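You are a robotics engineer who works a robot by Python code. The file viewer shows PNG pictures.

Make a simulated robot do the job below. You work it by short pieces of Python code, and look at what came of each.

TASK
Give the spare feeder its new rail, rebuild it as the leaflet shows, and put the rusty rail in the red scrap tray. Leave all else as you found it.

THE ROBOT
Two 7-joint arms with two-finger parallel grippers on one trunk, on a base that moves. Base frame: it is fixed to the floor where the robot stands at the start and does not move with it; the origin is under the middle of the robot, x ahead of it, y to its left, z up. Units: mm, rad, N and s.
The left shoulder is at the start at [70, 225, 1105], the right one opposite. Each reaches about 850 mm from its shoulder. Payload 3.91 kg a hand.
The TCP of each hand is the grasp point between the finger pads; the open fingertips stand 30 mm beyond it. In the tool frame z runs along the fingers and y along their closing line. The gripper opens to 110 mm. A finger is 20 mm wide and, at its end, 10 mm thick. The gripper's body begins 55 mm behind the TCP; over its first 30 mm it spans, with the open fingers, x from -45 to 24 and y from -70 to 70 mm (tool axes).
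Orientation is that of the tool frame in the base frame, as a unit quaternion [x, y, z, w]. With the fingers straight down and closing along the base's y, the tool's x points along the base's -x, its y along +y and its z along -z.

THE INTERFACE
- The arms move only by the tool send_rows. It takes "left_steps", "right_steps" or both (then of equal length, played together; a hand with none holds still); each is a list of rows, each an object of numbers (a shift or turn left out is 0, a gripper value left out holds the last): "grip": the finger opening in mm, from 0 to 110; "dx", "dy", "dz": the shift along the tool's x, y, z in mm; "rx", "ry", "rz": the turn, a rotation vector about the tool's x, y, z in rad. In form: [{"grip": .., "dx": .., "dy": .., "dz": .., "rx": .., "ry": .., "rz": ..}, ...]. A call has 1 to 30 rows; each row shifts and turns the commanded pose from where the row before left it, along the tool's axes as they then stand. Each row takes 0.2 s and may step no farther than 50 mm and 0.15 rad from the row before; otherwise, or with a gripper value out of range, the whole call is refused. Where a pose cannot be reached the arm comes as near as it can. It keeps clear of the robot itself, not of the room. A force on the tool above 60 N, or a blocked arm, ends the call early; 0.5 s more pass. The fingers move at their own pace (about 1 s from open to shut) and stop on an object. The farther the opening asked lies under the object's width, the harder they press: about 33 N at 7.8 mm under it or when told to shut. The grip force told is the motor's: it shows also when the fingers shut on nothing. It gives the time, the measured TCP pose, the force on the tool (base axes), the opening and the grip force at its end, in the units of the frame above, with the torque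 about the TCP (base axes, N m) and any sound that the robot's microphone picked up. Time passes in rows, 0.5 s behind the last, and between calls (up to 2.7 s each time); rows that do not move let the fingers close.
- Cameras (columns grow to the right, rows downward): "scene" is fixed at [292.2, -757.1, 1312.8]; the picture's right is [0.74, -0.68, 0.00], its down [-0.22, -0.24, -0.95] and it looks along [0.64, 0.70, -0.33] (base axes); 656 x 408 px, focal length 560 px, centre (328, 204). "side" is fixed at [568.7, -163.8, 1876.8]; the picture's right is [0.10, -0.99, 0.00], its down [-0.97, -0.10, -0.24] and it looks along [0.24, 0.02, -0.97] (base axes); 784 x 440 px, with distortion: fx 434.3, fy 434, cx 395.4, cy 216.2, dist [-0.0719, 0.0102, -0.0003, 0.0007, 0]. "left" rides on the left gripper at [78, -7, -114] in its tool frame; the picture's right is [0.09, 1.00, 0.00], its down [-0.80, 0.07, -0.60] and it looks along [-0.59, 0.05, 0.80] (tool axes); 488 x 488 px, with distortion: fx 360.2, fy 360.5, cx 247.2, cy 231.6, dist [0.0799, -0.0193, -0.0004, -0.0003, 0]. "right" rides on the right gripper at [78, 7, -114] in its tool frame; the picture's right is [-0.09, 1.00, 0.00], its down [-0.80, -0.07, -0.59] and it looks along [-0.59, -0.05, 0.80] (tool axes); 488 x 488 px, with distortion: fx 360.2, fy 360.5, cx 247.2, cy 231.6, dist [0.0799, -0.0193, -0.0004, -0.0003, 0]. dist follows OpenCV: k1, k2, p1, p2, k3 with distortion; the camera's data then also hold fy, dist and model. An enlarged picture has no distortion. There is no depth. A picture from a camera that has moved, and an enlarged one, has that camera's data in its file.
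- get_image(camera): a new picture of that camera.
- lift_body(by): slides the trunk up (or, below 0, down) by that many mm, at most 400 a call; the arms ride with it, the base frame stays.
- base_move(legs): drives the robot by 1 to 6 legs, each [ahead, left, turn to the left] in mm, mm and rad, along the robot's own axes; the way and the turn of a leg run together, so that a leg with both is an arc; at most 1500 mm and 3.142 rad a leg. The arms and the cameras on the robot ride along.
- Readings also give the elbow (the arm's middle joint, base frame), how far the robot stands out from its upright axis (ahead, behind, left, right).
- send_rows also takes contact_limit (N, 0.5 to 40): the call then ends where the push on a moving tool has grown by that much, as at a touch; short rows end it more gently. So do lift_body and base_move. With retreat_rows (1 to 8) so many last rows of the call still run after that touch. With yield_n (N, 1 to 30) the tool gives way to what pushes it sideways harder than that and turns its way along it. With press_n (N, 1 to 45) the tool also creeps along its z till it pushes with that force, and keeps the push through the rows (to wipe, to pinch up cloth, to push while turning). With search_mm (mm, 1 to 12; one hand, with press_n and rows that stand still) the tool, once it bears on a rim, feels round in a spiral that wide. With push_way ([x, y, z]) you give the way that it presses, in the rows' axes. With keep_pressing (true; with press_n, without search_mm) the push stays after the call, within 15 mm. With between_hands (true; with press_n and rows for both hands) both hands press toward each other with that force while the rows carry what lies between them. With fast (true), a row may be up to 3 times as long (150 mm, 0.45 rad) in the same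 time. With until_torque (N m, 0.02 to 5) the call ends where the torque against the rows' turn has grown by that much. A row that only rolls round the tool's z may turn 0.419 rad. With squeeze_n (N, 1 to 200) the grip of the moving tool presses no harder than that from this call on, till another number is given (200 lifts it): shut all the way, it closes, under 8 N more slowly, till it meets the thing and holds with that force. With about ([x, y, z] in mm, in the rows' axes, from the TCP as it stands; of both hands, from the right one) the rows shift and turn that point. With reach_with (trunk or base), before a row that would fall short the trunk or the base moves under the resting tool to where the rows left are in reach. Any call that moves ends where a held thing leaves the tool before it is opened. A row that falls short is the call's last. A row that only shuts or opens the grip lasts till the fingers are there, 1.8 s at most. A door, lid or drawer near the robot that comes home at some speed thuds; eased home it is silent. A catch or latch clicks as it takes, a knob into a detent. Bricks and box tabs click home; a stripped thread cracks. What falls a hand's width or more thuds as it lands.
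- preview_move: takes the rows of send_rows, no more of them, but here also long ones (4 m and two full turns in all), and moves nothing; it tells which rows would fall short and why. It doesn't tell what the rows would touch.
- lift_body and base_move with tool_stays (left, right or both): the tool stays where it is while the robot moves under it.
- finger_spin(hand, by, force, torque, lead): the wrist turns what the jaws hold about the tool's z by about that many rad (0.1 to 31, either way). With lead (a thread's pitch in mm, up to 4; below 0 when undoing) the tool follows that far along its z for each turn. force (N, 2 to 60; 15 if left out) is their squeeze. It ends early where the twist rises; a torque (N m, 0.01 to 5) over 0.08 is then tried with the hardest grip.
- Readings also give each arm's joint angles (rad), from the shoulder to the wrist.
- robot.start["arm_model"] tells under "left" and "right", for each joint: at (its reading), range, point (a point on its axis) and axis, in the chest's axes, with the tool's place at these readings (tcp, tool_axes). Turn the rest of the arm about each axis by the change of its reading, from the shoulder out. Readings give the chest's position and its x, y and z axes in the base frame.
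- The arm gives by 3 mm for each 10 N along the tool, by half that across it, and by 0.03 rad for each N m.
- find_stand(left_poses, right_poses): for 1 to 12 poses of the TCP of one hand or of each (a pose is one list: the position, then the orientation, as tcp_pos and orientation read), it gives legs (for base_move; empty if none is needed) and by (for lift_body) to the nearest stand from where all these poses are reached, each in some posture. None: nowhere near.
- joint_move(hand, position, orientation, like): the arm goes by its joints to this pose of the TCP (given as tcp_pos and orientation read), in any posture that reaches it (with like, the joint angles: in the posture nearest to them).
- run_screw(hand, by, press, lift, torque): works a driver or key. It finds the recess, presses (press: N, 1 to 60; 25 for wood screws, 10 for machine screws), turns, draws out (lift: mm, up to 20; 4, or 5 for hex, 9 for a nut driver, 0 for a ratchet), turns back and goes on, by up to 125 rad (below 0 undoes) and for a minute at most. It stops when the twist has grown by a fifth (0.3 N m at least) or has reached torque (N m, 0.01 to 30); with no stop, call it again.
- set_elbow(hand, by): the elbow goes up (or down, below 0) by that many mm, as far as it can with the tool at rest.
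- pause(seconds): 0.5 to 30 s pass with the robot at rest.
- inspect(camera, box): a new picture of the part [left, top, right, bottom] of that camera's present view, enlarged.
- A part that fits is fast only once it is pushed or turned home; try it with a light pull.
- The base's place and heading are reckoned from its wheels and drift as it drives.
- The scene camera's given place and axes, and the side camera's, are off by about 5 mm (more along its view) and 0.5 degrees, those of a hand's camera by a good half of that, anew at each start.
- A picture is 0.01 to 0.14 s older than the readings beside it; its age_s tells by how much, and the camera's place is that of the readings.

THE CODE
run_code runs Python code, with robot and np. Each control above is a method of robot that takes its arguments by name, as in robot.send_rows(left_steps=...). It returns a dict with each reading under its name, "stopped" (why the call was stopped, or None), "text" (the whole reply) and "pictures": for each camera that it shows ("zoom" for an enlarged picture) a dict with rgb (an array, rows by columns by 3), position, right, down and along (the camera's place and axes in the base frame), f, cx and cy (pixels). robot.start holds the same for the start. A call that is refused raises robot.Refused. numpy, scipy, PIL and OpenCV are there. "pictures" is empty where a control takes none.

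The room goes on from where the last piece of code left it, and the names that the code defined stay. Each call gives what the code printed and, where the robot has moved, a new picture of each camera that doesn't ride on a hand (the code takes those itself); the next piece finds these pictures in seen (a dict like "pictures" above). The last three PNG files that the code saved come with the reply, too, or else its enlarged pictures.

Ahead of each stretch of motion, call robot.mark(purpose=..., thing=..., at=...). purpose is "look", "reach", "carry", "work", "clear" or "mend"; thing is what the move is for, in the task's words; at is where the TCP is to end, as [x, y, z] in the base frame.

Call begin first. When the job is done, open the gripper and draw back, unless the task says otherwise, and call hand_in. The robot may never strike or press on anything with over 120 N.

Request:
begin()

```text
The code runs in /workdir/runs/start0.
time_s: 0.0
left_tcp_pos: [439.3, 233.4, 1127.7]
left_orientation: [0.0, 1.0, 0.001, -0.001]
left_wrist_force: [0.7, 0.2, -0.6]
left_ft_torque: [0.0, 0.01, 0.01]
left_gripper_width: 110.3
left_grip_force: 0.1
left_joint angles: [2.854, 0.494, -2.457, 1.717, -1.463, 1.005, 2.332]
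left_elbow: [161.8, 358.1, 1359.9]
right_tcp_pos: [401.5, -189.6, 1109.3]
right_orientation: [0.0, 1.0, 0.001, -0.001]
right_wrist_force: [0.2, 0.3, -0.2]
right_ft_torque: [0.03, 0.0, -0.01]
right_gripper_width: 109.8
right_grip_force: 0.1
right_joint angles: [2.815, 0.586, -2.243, 1.908, -1.463, 0.949, 2.587]
right_elbow: [168.4, -375.9, 1347.2]
trunk travel left (down, up): [-600.0, 340.0]
robot x, y, heading: [1.8, 0.3, -0.002]
stands out: [492.0, 265.0, 435.0, 455.0]
chest position: [3.1, 0.6, 1105.2]
chest axes: [[1.0, 0.0, -0.0033], [0.0, 1.0, -0.0001], [0.0033, 0.0001, 1.0]]
at 0 s; pictures: scene, side
```

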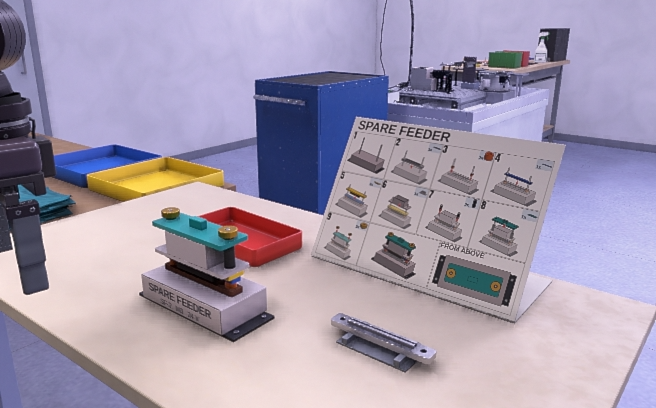

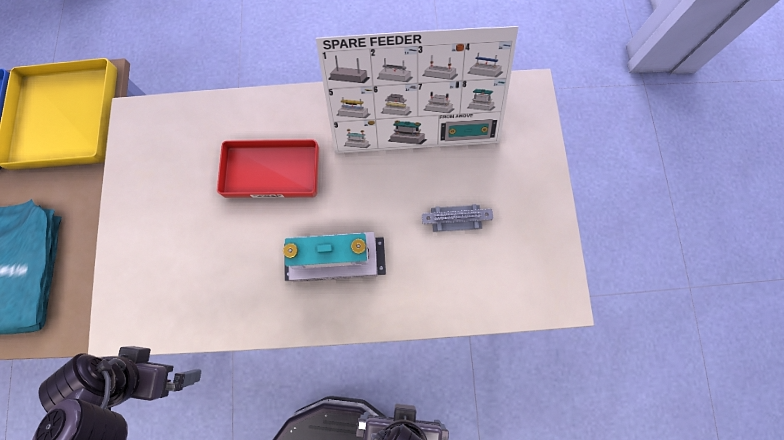

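```python
from PIL import Image
import json
print(robot.start.keys())
print(robot.start['arm_model'])
def save(p,name,scale=1):
    im=Image.fromarray(p['rgb'])
    if scale!=1: im=im.resize((int(im.width*scale),int(im.height*scale)),Image.LANCZOS)
    im.save(name)
r=robot.inspect(camera='scene',box=[305,105,575,325]); z=r['pictures']['zoom']; print(z['rgb'].shape, r['text']); save(z,'a.png')
r=robot.inspect(camera='side',box=[305,20,525,160]); z=r['pictures']['zoom']; print(z['rgb'].shape); save(z,'b.png')
r=robot.inspect(camera='scene',box=[130,190,290,350]); z=r['pictures']['zoom']; print(z['rgb'].shape); save(z,'c.png')
```

```text
dict_keys(['stopped', 'text', 'time_s', 'left_tcp_pos', 'left_orientation', 'left_wrist_force', 'left_ft_torque', 'left_gripper_width', 'left_grip_force', 'left_joint angles', 'left_elbow', 'right_tcp_pos', 'right_orientation', 'right_wrist_force', 'right_ft_torque', 'right_gripper_width', 'right_grip_force', 'right_joint angles', 'right_elbow', 'trunk travel left (down, up)', 'robot x, y, heading', 'stands out', 'chest position', 'chest axes', 'pictures', 'arm_model'])
{'left': {'at': [2.85414, 0.49463, -2.45707, 1.71793, -1.46241, 1.00479, 2.33246], 'range': [[-1.15192, 2.96706], [-0.40143, 2.56563], [-2.56563, 2.56563], [0.03491, 2.51327], [-1.46608, 1.46608], [-2.00713, 2.00713], [-3.00197, 3.00197]], 'point': [[66.4, 154.9, 0.4], [66.4, 224.9, 0.4], [88.6, 267.7, 76.5], [157.0, 356.2, 255.3], [387.4, 187.3, 256.9], [431.3, 233.1, 216.9], [431.6, 233.1, 161.9]], 'axis': [[0.0, -1.0, -0.0001], [-0.9599, 0.0, 0.2804], [-0.2468, -0.4747, -0.8448], [0.5038, 0.6819, -0.5303], [-0.3654, -0.388, -0.8461], [-0.7237, 0.6901, -0.0039], [-0.0055, -0.0001, 1.0]], 'slides': [False, False, False, False, False, False, False], 'tcp': [432.4, 233.1,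 26.9], 'tool_axes': [[-1.0, 0.0, -0.0055], [0.0, 1.0, 0.0001], [0.0055, 0.0001, -1.0]]}, 'right': {'at': [2.81469, 0.58626, -2.24257, 1.90764, -1.46224, 0.94946, 2.58693], 'range': [[-1.15192, 2.96706], [-0.40143, 2.56563], [-2.56563, 2.56563], [0.03491, 2.51327], [-1.46608, 1.46608], [-2.00713, 2.00713], [-3.00197, 3.00197]], 'point': [[66.4, -155.1, 0.4], [66.4, -225.1, 0.4], [90.3, -274.9, 71.5], [160.4, -378.0, 241.6], [341.0, -156.6, 240.7], [393.1, -188.8, 197.3], [393.4, -188.8, 142.3]], 'axis': [[0.0, -1.0, -0.0001], [0.9481, 0.0, -0.3181], [0.2649, -0.5533, 0.7897], [-0.6326, 0.5184, 0.5754], [0.4906, -0.3067, 0.8156], [0.5272, 0.8497, 0.0024], [0.005, -0.0003, -1.0]], 'slides': [False, False, False, False, False, False, False], 'tcp': [394.0, -188.9, 7.3], 'tool_axes': [[-1.0, 0.0006, -0.005], [0.0006, 1.0, -0.0003], [0.005, -0.0003, -1.0]]}}
(408, 656, 3) 1.85 times; it has an f, cx and cy of its own
(443, 784, 3)
(408, 656, 3)
at 0 s; pictures: a.png, b.png, c.png
```

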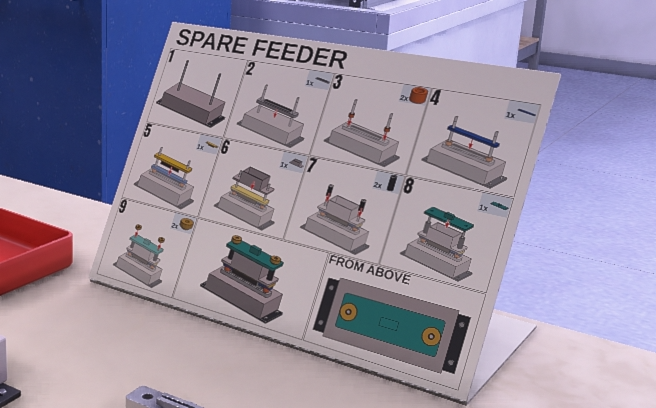

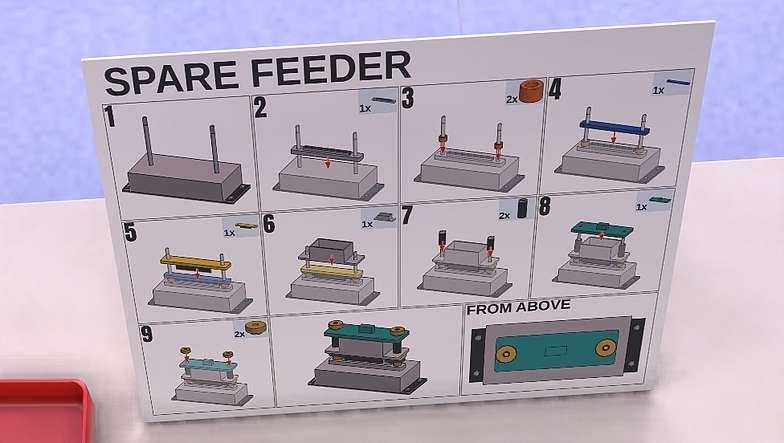

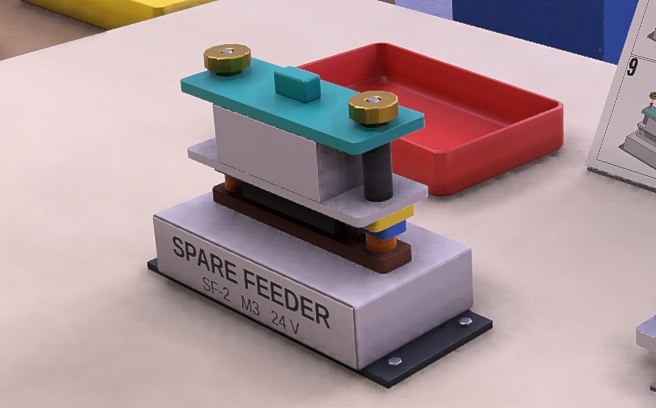

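```python
def zoom(cam,box,name=None,scale=1):
    r=robot.inspect(camera=cam,box=box); z=r['pictures']['zoom']
    if name: save(z,name,scale)
    return z
z=zoom('side',[325,42,425,98],'a.png',1.5)
z=zoom('side',[415,36,515,92],'b.png',1.5)
z=zoom('side',[328,80,428,136],'c.png',1.5)
```

```text
at 0 s; pictures: a.png, b.png, c.png
```

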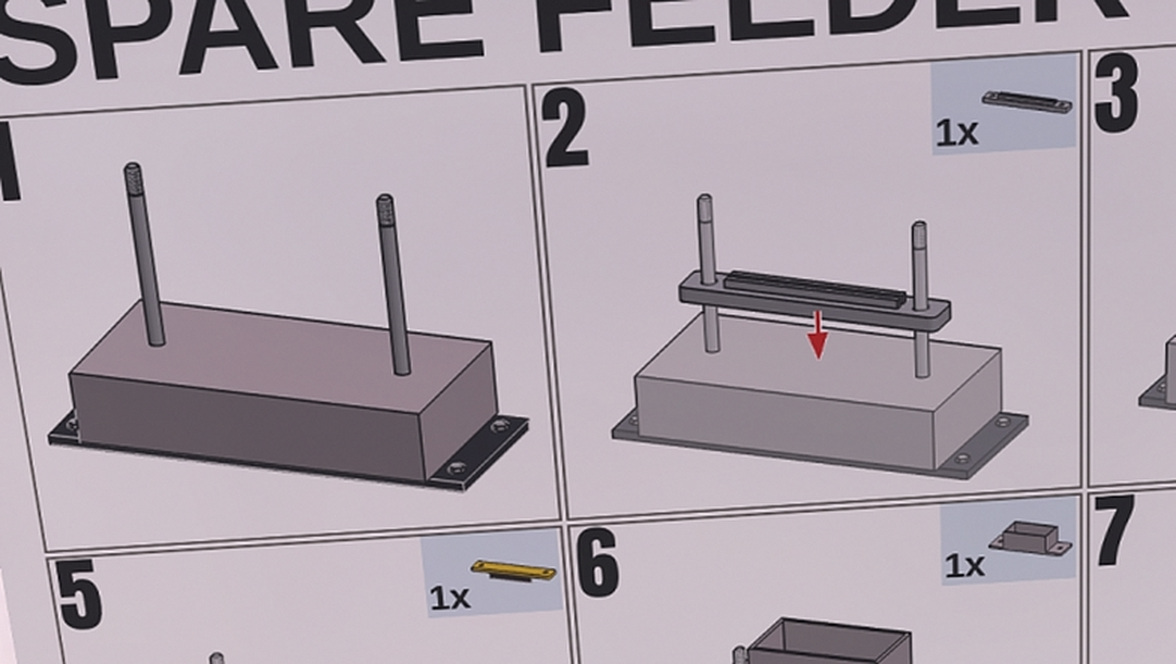

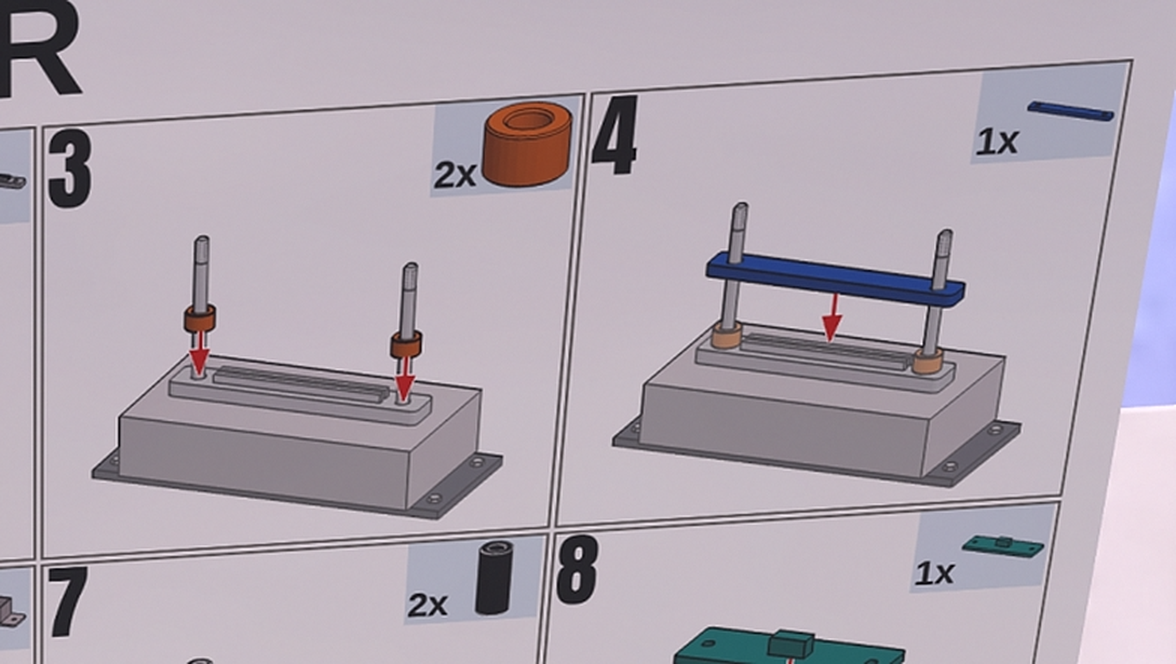

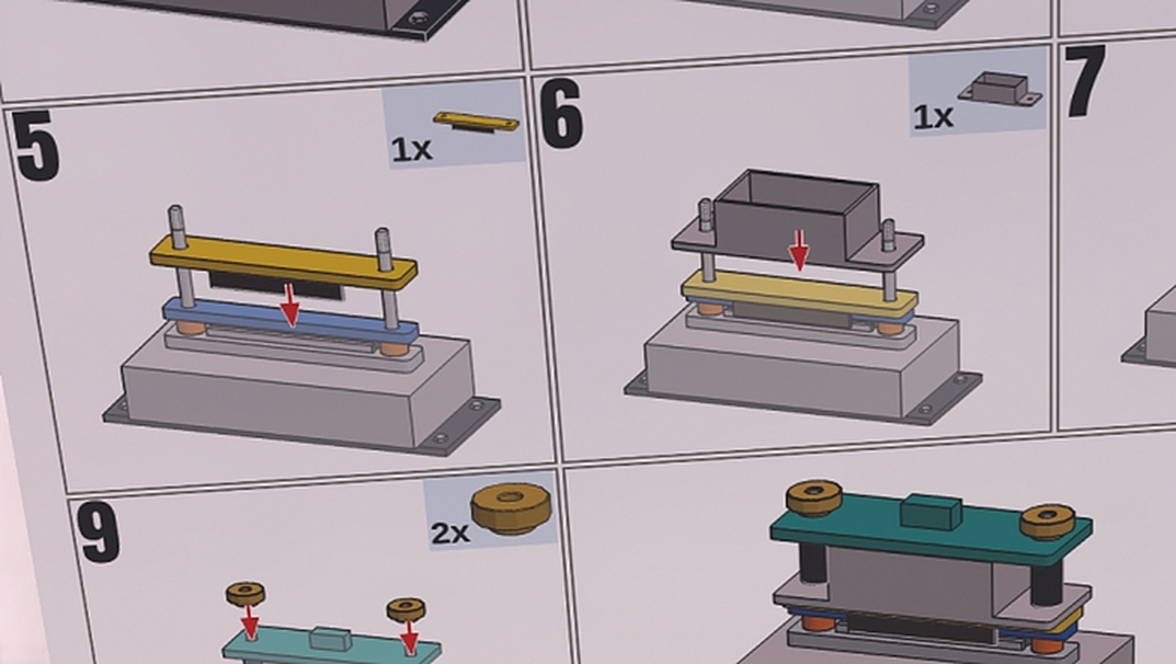

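```python
z=zoom('side',[415,74,515,130],'a.png',1.5)
z=zoom('side',[332,105,432,161],'b.png',1.5)
z=zoom('side',[415,100,515,156],'c.png',1.5)
```

```text
at 0 s; pictures: a.png, b.png, c.png
```

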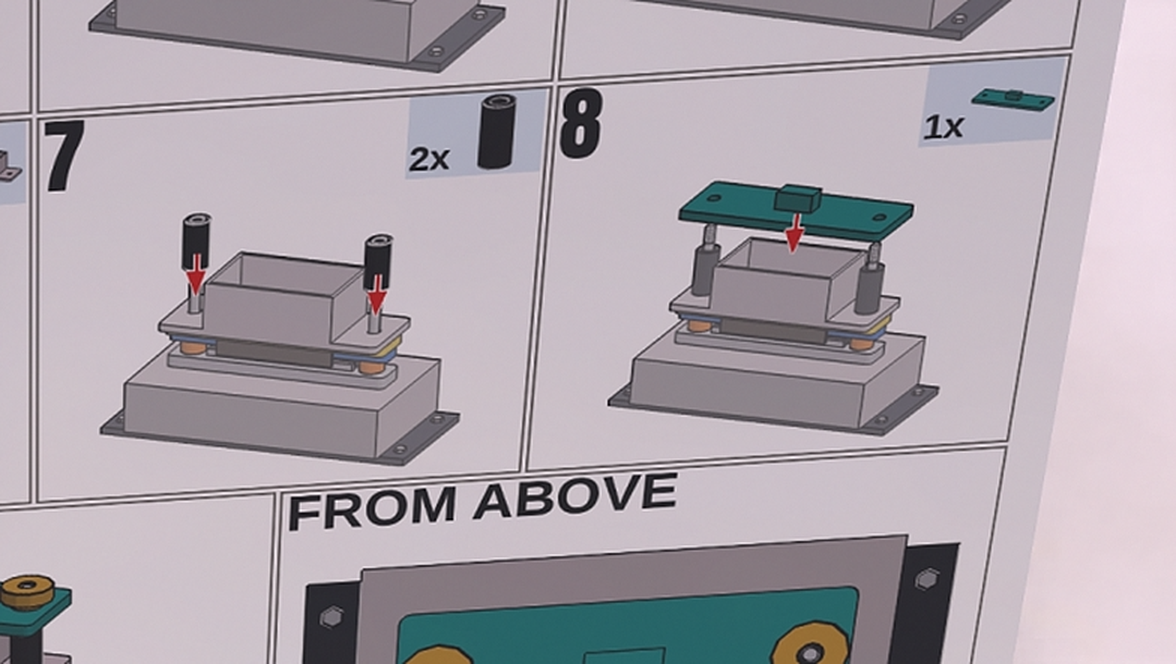

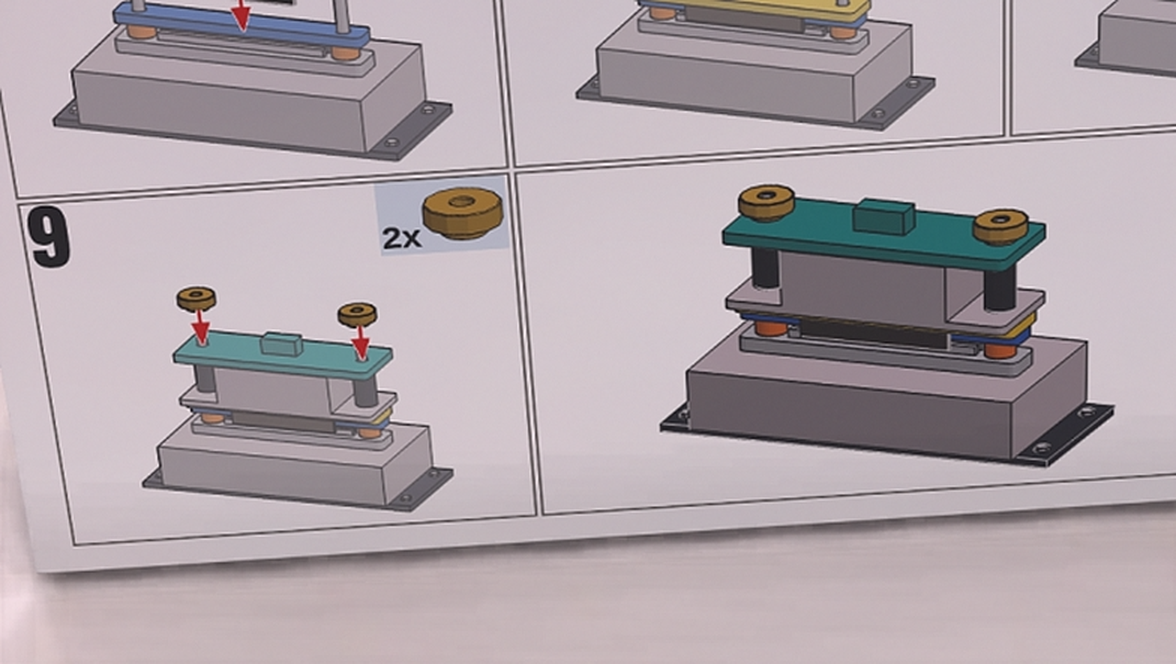

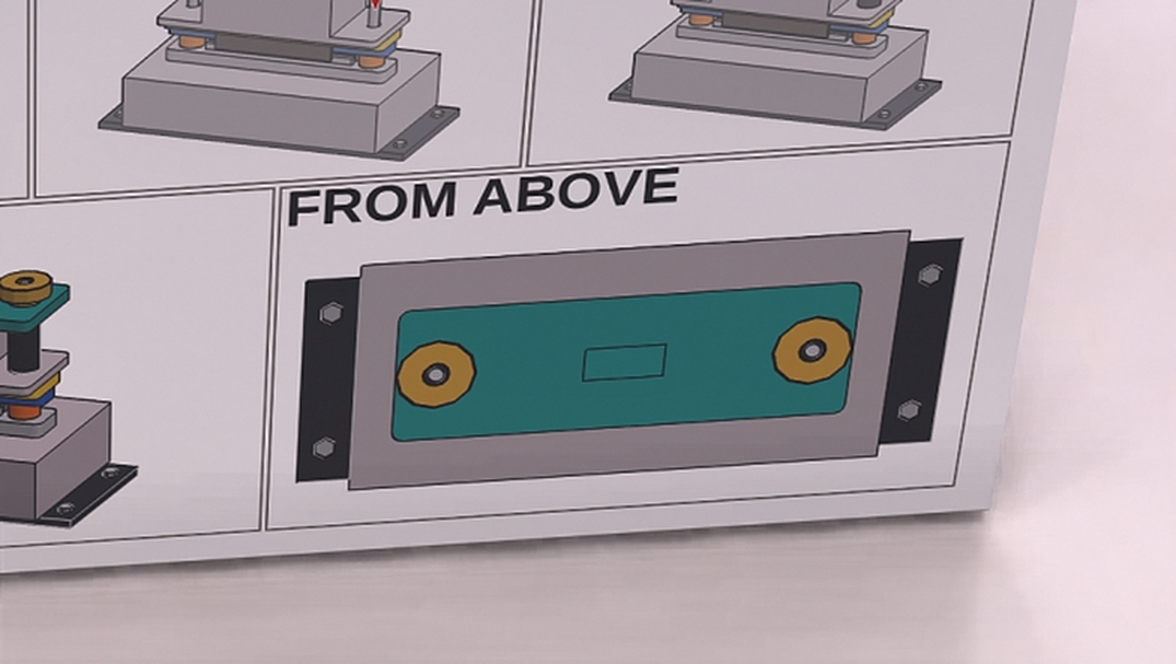

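```python
z=zoom('side',[275,222,395,290],'a.png',1.5)
z=zoom('side',[410,190,510,246],'b.png',1.5)
z=zoom('scene',[325,305,445,380],'c.png',1.5)
```

```text
at 0 s; pictures: a.png, b.png, c.png
```

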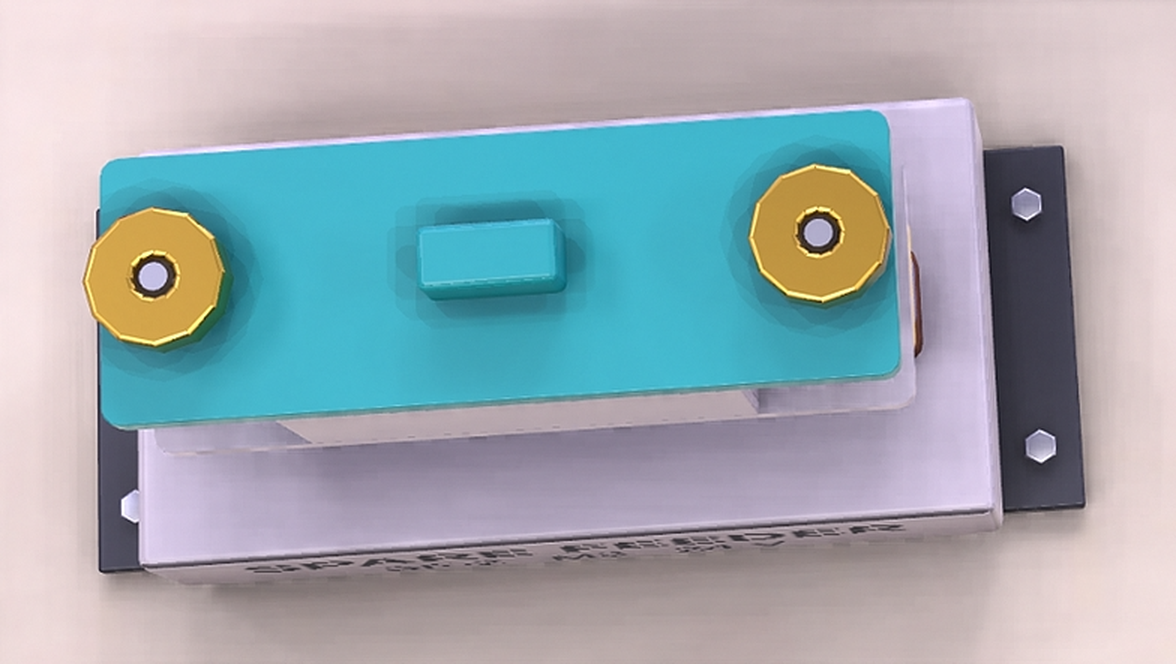

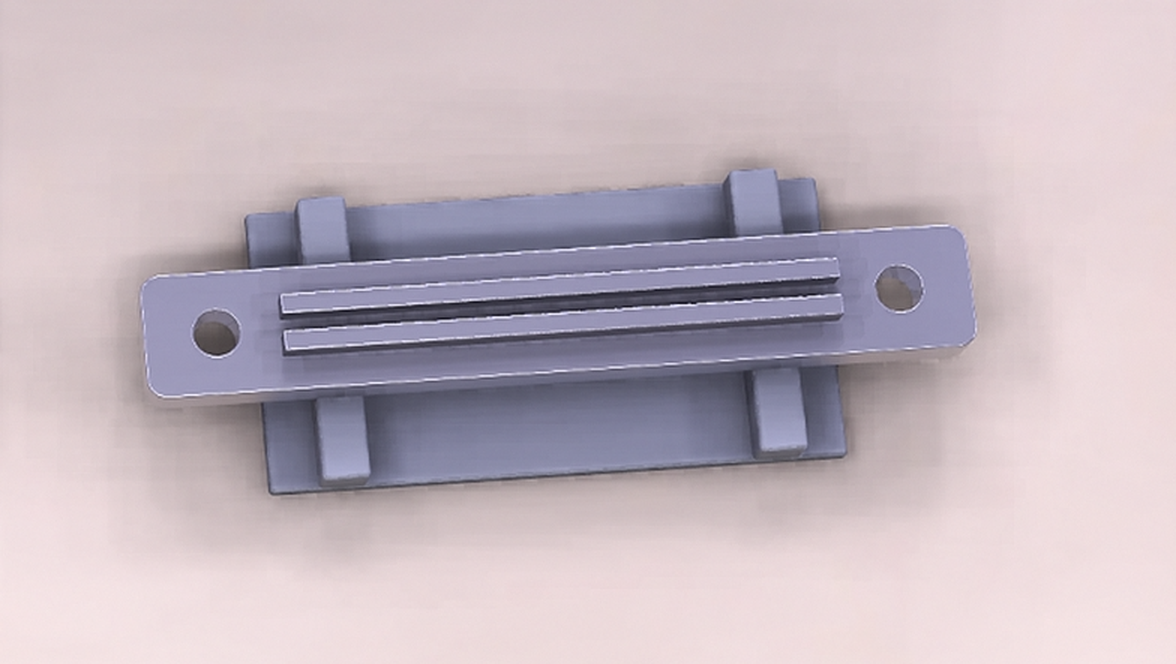

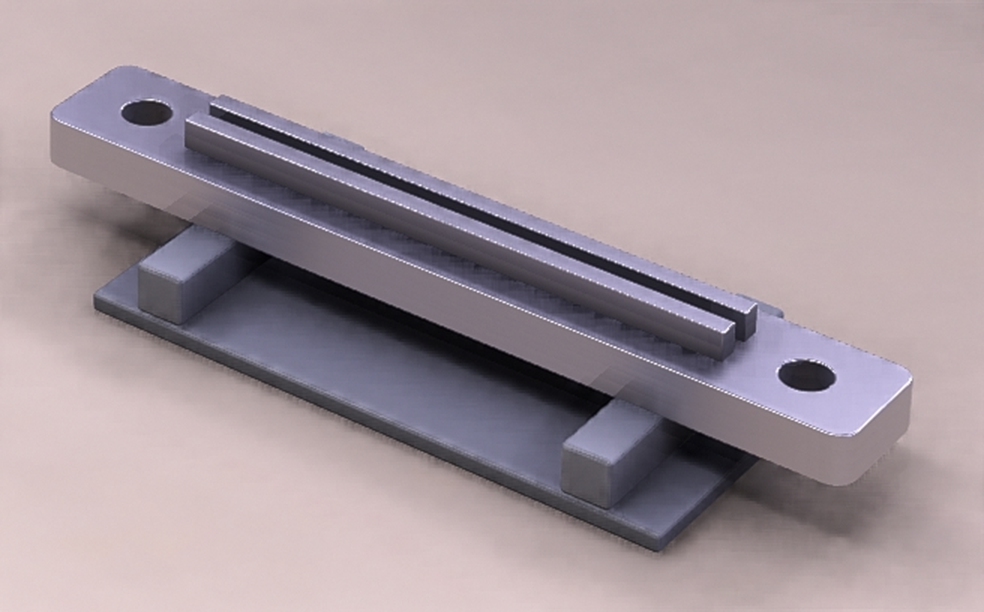

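```python
Z={}
Z['s1']=zoom('scene',[148,200,256,268],'a.png',2)
Z['s2']=zoom('scene',[148,238,256,306],'b.png',2)
Z['s3']=zoom('scene',[135,268,280,345],'c.png',2)
for k,v in Z.items(): print(k,{a:b for a,b in v.items() if a!='rgb'})
print({k:{a:b for a,b in v.items() if a!='rgb'} for k,v in robot.start['pictures'].items()})
```

```text
s1 {'position': array([ 292.2, -757.1, 1312.8]), 'right': array([ 0.7364, -0.6766,  0.    ]), 'down': array([-0.2202, -0.2397, -0.9456]), 'along': array([ 0.6398,  0.6963, -0.3255]), 'f': 3362.9, 'cx': 1084.0, 'cy': 24.0, 'age_s': 0.094}
s2 {'position': array([ 292.2, -757.1, 1312.8]), 'right': array([ 0.7364, -0.6766,  0.    ]), 'down': array([-0.2202, -0.2397, -0.9456]), 'along': array([ 0.6398,  0.6963, -0.3255]), 'f': 3362.9, 'cx': 1084.0, 'cy': -204.0, 'age_s': 0.094}
s3 {'position': array([ 292.2, -757.1, 1312.8]), 'right': array([ 0.7364, -0.6766,  0.    ]), 'down': array([-0.2202, -0.2397, -0.9456]), 'along': array([ 0.6398,  0.6963, -0.3255]), 'f': 2535.7, 'cx': 873.2, 'cy': -259.7, 'age_s': 0.094}
{'scene': {'position': array([ 292.2, -757.1, 1312.8]), 'right': array([ 0.7364, -0.6766,  0.    ]), 'down': array([-0.2202, -0.2397, -0.9456]), 'along': array([ 0.6398,  0.6963, -0.3255]), 'f': 560.5, 'cx': 328.0, 'cy': 204.0, 'age_s': 0.094}, 'right': {'position': array([ 323.7, -182.8, 1223.2]), 'right': array([ 8.730e-02,  9.962e-01, -1.000e-04]), 'down': array([ 0.8024, -0.0703,  0.5925]), 'along': array([ 0.5902, -0.0518, -0.8056]), 'f': 360.2, 'cx': 247.2, 'cy': 231.6, 'fy': 360.5, 'dist': array([ 0.0799, -0.0193, -0.0004, -0.0003,  0.    ]), 'model': 'radial', 'age_s': 0.08}, 'left': {'position': array([ 362.4,  225.5, 1242.7]), 'right': array([-8.850e-02,  9.961e-01,  8.000e-04]), 'down': array([0.8014, 0.0707, 0.594 ]), 'along':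 array([ 0.5916,  0.0532, -0.8045]), 'f': 360.2, 'cx': 247.2, 'cy': 231.6, 'fy': 360.5, 'dist': array([ 0.0799, -0.0193, -0.0004, -0.0003,  0.    ]), 'model': 'radial', 'age_s': 0.09}, 'side': {'position': array([ 568.7, -163.8, 1876.8]), 'right': array([ 0.1019, -0.9948,  0.    ]), 'down': array([-0.966 , -0.0989, -0.2391]), 'along': array([ 0.2378,  0.0244, -0.971 ]), 'f': 434.3, 'cx': 395.4, 'cy': 216.2, 'fy': 434.0, 'dist': array([-0.0719,  0.0102, -0.0003,  0.0007,  0.    ]), 'model': 'radial', 'age_s': 0.102}}
at 0 s; pictures: a.png, b.png, c.png
```

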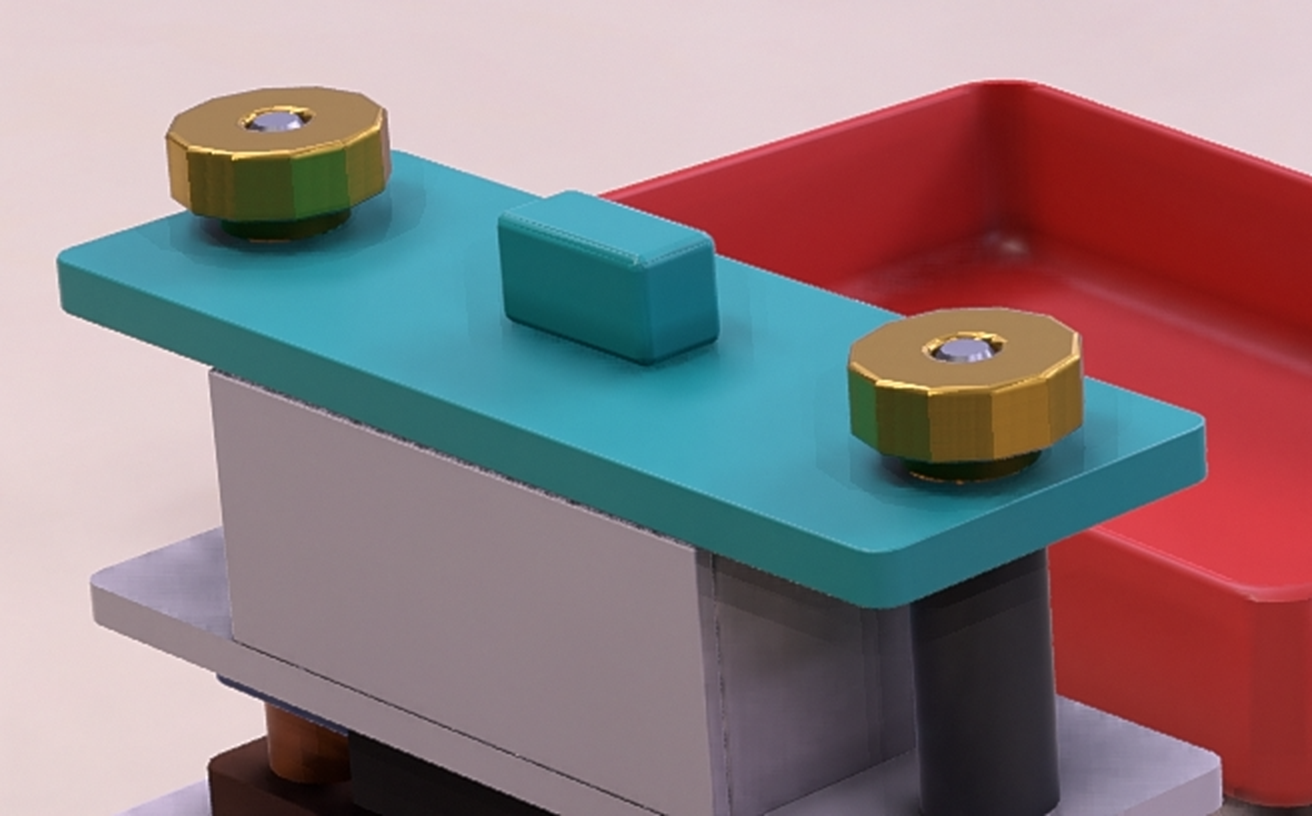

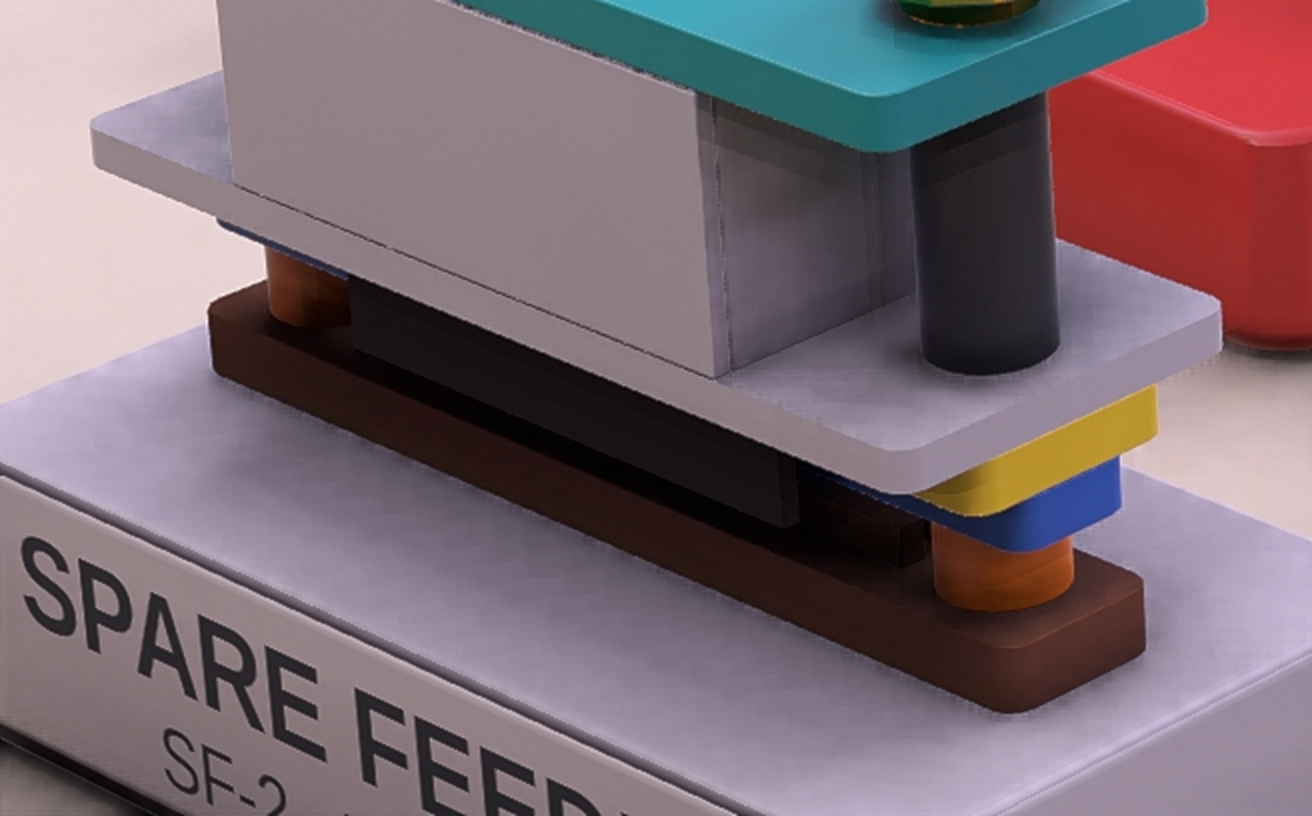

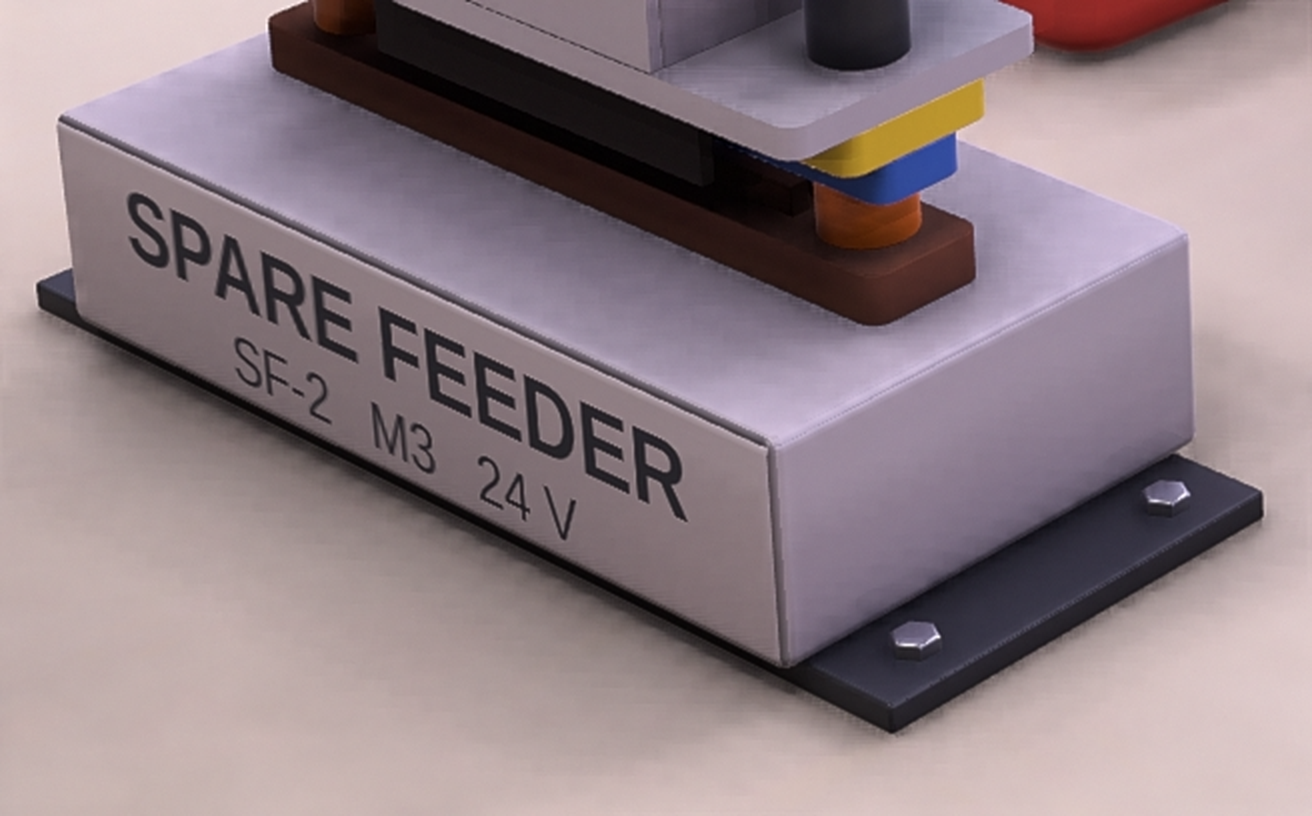

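```python
import cv2
from scipy.spatial.transform import Rotation as Rot
np.set_printoptions(precision=2,suppress=True,linewidth=150)
def ray(p,u,v):
    if 'dist' in p and p['dist'] is not None:
        K=np.array([[p['f'],0,p['cx']],[0,p.get('fy',p['f']),p['cy']],[0,0,1]])
        x,y=cv2.undistortPoints(np.array([[[u,v]]],float),K,np.array(p['dist'],float))[0,0]
    else:
        x=(u-p['cx'])/p['f']; y=(v-p['cy'])/p.get('fy',p['f'])
    d=x*np.array(p['right'])+y*np.array(p['down'])+np.array(p['along'])
    return np.array(p['position'],float), d/np.linalg.norm(d)
def proj(p,X):
    X=np.array(X,float)-p['position']
    x=X@p['right']/(X@p['along']); y=X@p['down']/(X@p['along'])
    if 'dist' in p and p['dist'] is not None:
        k1,k2,p1,p2,k3=p['dist']; r2=x*x+y*y; s=1+k1*r2+k2*r2*r2+k3*r2**3
        x,y=x*s+2*p1*x*y+p2*(r2+2*x*x), y*s+p1*(r2+2*y*y)+2*p2*x*y
    return np.array([p['cx']+p['f']*x,p['cy']+p.get('fy',p['f'])*y])
def tri(*rays):
    A=np.zeros((3,3));b=np.zeros(3)
    for o,d in rays:
        M=np.eye(3)-np.outer(d,d);A+=M;b+=M@o
    X=np.linalg.solve(A,b)
    return X,[round(float(np.linalg.norm(np.cross(X-o,d))),2) for o,d in rays]
def onz(r,z):
    o,d=r; return o+d*(z-o[2])/d[2]
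Z['t1']=zoom('side',[275,222,395,290]); Z['t2']=zoom('side',[410,190,510,246]); Z['s4']=zoom('scene',[325,305,445,380])
for k in ['t1','t2','s4']: print(k,Z[k]['rgb'].shape,{a:b for a,b in Z[k].items() if a!='rgb'})
def R_(k,u,v,s): return ray(Z[k],u/s,v/s)
pts={
'postL':(('s1',276,120,2),('t1',153,275,1.5)),
'postR':(('s1',965,349,2),('t1',818,232,1.5)),
'knobFR':(('s1',640,263,2),('t1',556,279,1.5)),
'knobFL':(('s1',500,215,2),('t1',419,287,1.5)),
'bolt1':(('s3',917,634,2),('t1',1041,446,1.5)),
'bolt2':(('s3',1166,493,2),('t1',1027,204,1.5)),
'plateFR':(('s3',892,709,2),('t1',1084,505,1.5)),
'plateBR':(('s3',1263,491,2),('t1',1063,147,1.5)),
'plateFL':(('s3',38,283,2),('t1',100,571,1.5)),
'boxFR':(('s3',775,443,2),('t1',993,508,1.5)),
'boxFL':(('s3',60,120,2),('t1',140,563,1.5)),
'boxBR':(('s3',1187,235,2),('t1',970,99,1.5)),
'holeL':(('s4',147,112,1.5),('t2',216,333,1.5)),
'holeR':(('s4',807,375,1.5),('t2',899,288,1.5)),
'standFL':(('s4',94,296,1.5),('t2',269,492,1.5)),
'standFR':(('s4',657,540,1.5),('t2',846,455,1.5)),
}
P={}
for k,(a,b) in pts.items():
    X,e=tri(R_(*a),R_(*b)); P[k]=X; print(k,X,e)
print(np.linalg.norm(P['postL']-P['postR']),np.linalg.norm(P['holeL']-P['holeR']))
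```

```text
t1 (443, 784, 3) {'position': array([ 568.7, -163.8, 1876.8]), 'right': array([ 0.1 , -0.99,  0.  ]), 'down': array([-0.97, -0.1 , -0.24]), 'along': array([ 0.24,  0.02, -0.97]), 'f': 2803.2, 'cx': 785.1, 'cy': -37.4, 'age_s': 0.102}
t2 (443, 784, 3) {'position': array([ 568.7, -163.8, 1876.8]), 'right': array([ 0.1 , -0.99,  0.  ]), 'down': array([-0.97, -0.1 , -0.24]), 'along': array([ 0.24,  0.02, -0.97]), 'f': 3384.5, 'cx': -113.7, 'cy': 207.4, 'age_s': 0.102}
s4 (408, 656, 3) {'position': array([ 292.2, -757.1, 1312.8]), 'right': array([ 0.74, -0.68,  0.  ]), 'down': array([-0.22, -0.24, -0.95]), 'along': array([ 0.64,  0.7 , -0.33]), 'f': 3049.0, 'cx': 17.9, 'cy': -549.4, 'age_s': 0.094}
postL [ 690.93   64.89 1000.93] [1.21, 1.21]
postR [ 713.86  -73.05 1000.96] [0.75, 0.75]
knobFR [ 698.49  -19.66 1001.53] [1.05, 1.05]
knobFL [ 693.98    8.71 1001.54] [1.17, 1.17]
bolt1 [ 690.75 -117.87  853.6 ] [0.11, 0.11]
bolt2 [ 749.84 -107.77  852.76] [0.02, 0.02]
plateFR [ 677.86 -129.67  850.26] [0.02, 0.02]
plateBR [ 765.59 -114.98  850.02] [0.05, 0.05]
plateFL [638.52 105.55 850.61] [0.97, 0.97]
boxFR [ 670.58 -110.26  894.35] [0.32, 0.32]
boxFL [638.44  85.62 892.43] [0.92, 0.92]
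boxBR [766.78 -93.55 892.1 ] [0.05, 0.05]
holeL [ 819.07 -217.39  867.7 ] [0.27, 0.27]
holeR [ 842.31 -355.39  867.82] [0.85, 0.85]
standFL [ 791.57 -232.24  846.86] [0.31, 0.31]
standFR [ 810.93 -350.13  847.27] [1.0, 1.0]
139.83384173051527 139.93992232844968
at 0 s; pictures: 017_zoom.png, 018_zoom.png, 019_zoom.png
```

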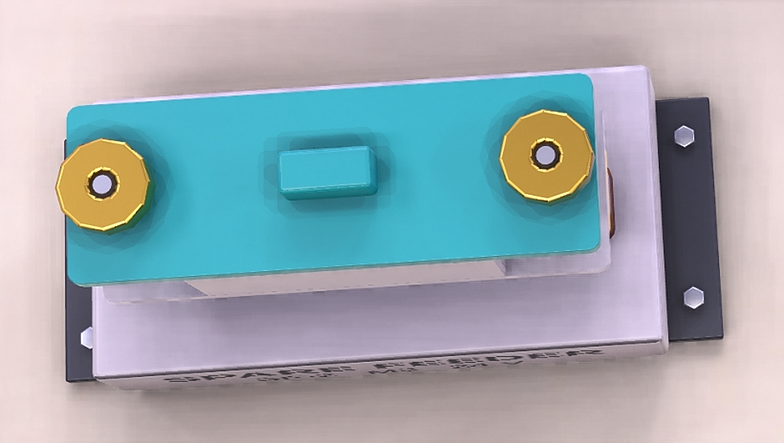

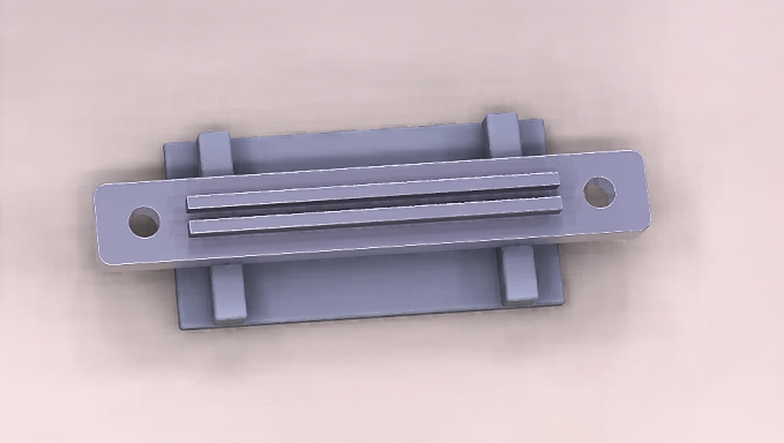

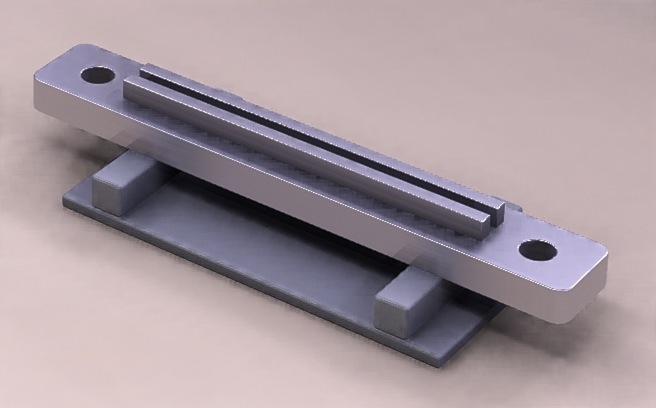

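```python
C=(P['postL']+P['postR'])/2
U=(P['postL']-P['postR']);U[2]=0;U/=np.linalg.norm(U); W=np.array([U[1],-U[0],0]); ZZ=np.array([0,0,1.])
print(C,U,W,np.degrees(np.arctan2(W[1],W[0])))
def loc(X): 
    d=np.array(X)-C; return np.array([d@W,d@U,X[2]])
def onplane(r,n,p0):
    o,d=r; return o+d*((p0-o)@n)/(d@n)
# scene cam bias: place post R on its own ray
def onU(r,u): return loc(onplane(r,U,C+U*u))
def onW(r,w): return loc(onplane(r,W,C+W*w))
for k in ['boxFR','boxFL','boxBR','knobFR','knobFL']: print(k,loc(P[k]))
# right end plane u=-85
for n,(k,u,v) in {'lid top near':('s1',900,549),'lid bot near':('s1',903,606),'lid top far':('s1',1203,428),'lid bot far':('s1',1206,474),
 'hop top near':('s2',925,447),'hop bot near':('s2',927,491),'hop top far':('s2',1219,312),'hop bot far':('s2',1221,352),
 'yel bot near':('s2',995,512),'yel bot far':('s2',1157,433),'blue bot near':('s2',1040,548),'blue bot far':('s2',1121,509),
 'rail top near':('s2',1030,645),'rail bot near':('s2',1033,709),'rail top far':('s2',1143,588),'rail bot far':('s2',1145,649)}.items():
    print(n,onU(R_(k,u,v,2),-85))
# side cam
for n,(u,v,z) in {'lidFL':(101,410,987),'lidFLb':(120,428,987),'lidBL':(120,158,987),'lidFR':(899,360,987),'lidBR':(870,111,987),'nutL1':(83,277,1000),'nutL2':(224,277,1000),'knob1':(419,226,1001),'knob2':(556,279,1001)}.items():
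    print(n,loc(onz(R_('t1',u,v,1.5),z)))
# cylinders at post R: silhouettes
def cyl(k,u1,u2,v):
    a=R_(k,u1,v,2);b=R_(k,u2,v,2); m=R_(k,(u1+u2)/2,v,2)
    n=m[1].copy();n[2]=0;n/=np.linalg.norm(n)
    A=onplane(a,n,P['postR']);B=onplane(b,n,P['postR'])
    return np.linalg.norm(A-B),loc((A+B)/2)
print('nut top',cyl('s1',848,1083,355),'nut bot',cyl('s1',851,1085,420),'collar',cyl('s1',905,1040,457))
print('sleeve bot',cyl('s2',922,1060,347),'spacer bot',cyl('s2',935,1075,581))
print('hopper wall', onW(R_('s2',715,377,2),-28),onW(R_('s2',233,184,2),-28),onW(R_('s1',697,548,2),-28))
for w in (-14,-16,-18): print('brush',onW(R_('s2',783,527,2),w),onW(R_('s2',353,347,2),w))
```

```text
[ 702.39   -4.08 1000.95] [-0.16  0.99  0.  ] [0.99 0.16 0.  ] 9.435377125079786
boxFR [-48.79 -99.52 894.35]
boxFL [-48.38  98.97 892.43]
boxBR [ 48.85 -98.81 892.1 ]
knobFR [  -6.4   -14.72 1001.53]
knobFL [  -6.2    14.   1001.54]
lid top near [-24.58 -85.   986.06]
lid bot near [-24.71 -85.   978.49]
lid top far [ 26.85 -85.   985.51]
lid bot far [ 26.97 -85.   979.08]
hop top near [-24.35 -85.   937.93]
hop bot near [-24.5  -85.   931.89]
hop top far [ 26.65 -85.   937.64]
hop bot far [ 26.65 -85.   931.88]
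yel bot near [-13.62 -85.   924.64]
yel bot far [ 14.65 -85.   924.79]
blue bot near [ -6.49 -85.   916.69]
blue bot far [  7.68 -85.   916.6 ]
rail top near [ -9.17 -85.   903.92]
rail bot near [ -9.33 -85.   894.77]
rail top far [ 10.73 -85.   903.94]
rail bot far [ 10.49 -85.   895.13]
lidFL [-26.79  85.03 987.  ]
lidFLb [-30.87  81.02 987.  ]
lidBL [ 27.44  80.87 987.  ]
lidFR [-26.72 -84.43 987.  ]
lidBR [ 27.65 -80.71 987.  ]
nutL1 [  -0.33   85.55 1000.  ]
nutL2 [  -2.19   55.9  1000.  ]
knob1 [   5.95   14.53 1001.  ]
knob2 [  -7.16  -14.02 1001.  ]
nut top (np.float64(29.174704771742793), array([   0.61,  -70.45, 1000.23])) nut bot (np.float64(29.151224338799608), array([  0.47, -70.32, 991.41])) collar (np.float64(16.853983163345685), array([  0.65, -70.48, 986.33]))
sleeve bot (np.float64(17.55973676062842), array([  0.35, -70.22, 938.13])) spacer bot (np.float64(18.051825932674305), array([  0.29, -70.17, 904.49]))
hopper wall [-28.   -49.69 938.52] [-28.    49.5  938.18] [-28.   -50.49 978.23]
brush [-14.   -43.7  909.78] [-14.    45.67 909.63]
brush [-16.   -46.15 911.34] [-16.    42.87 911.19]
brush [-18.   -48.61 912.91] [-18.    40.06 912.76]
at 0 s; pictures: none, as the robot has not moved
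```

```python
a=robot.get_image(camera='right')['pictures']['right']; b=robot.get_image(camera='left')['pictures']['left']
Image.fromarray(np.hstack([b['rgb'],a['rgb']])).save('a.png')
Z['g1']=zoom('scene',[0,90,120,310],'b.png',2)
Z['g2']=zoom('side',[30,330,230,440],'c.png',1.5)
sd=robot.start['pictures']['side']
for n,(u,v,z) in {'tableFL':(89,356,845),'tableFR':(593,325,845),'tableBR':(551,69,845),'tableBL':(112,98,845),'trayFL':(219,195,880),'trayFR':(319,194,880),'trayBL':(221,141,880),'trayBR':(318,140,880),'leafL':(335,154,845),'leafR':(499,145,845)}.items():
    print(n,onz(ray(sd,u,v),z))
```

```text
tableFL [408.55 548.34 845.  ]
tableFR [ 606.82 -625.65  845.  ]
tableBR [1274.78 -516.57  845.  ]
tableBL [1073.1   665.94  845.  ]
trayFL [821.86 292.02 880.  ]
trayFR [848.75  49.29 880.  ]
trayBL [961.43 316.   880.  ]
trayBR [987.17  72.31 880.  ]
leafL [967.95  31.63 845.  ]
leafR [1035.64 -382.95  845.  ]
at 0 s; pictures: a.png, b.png, c.png
```

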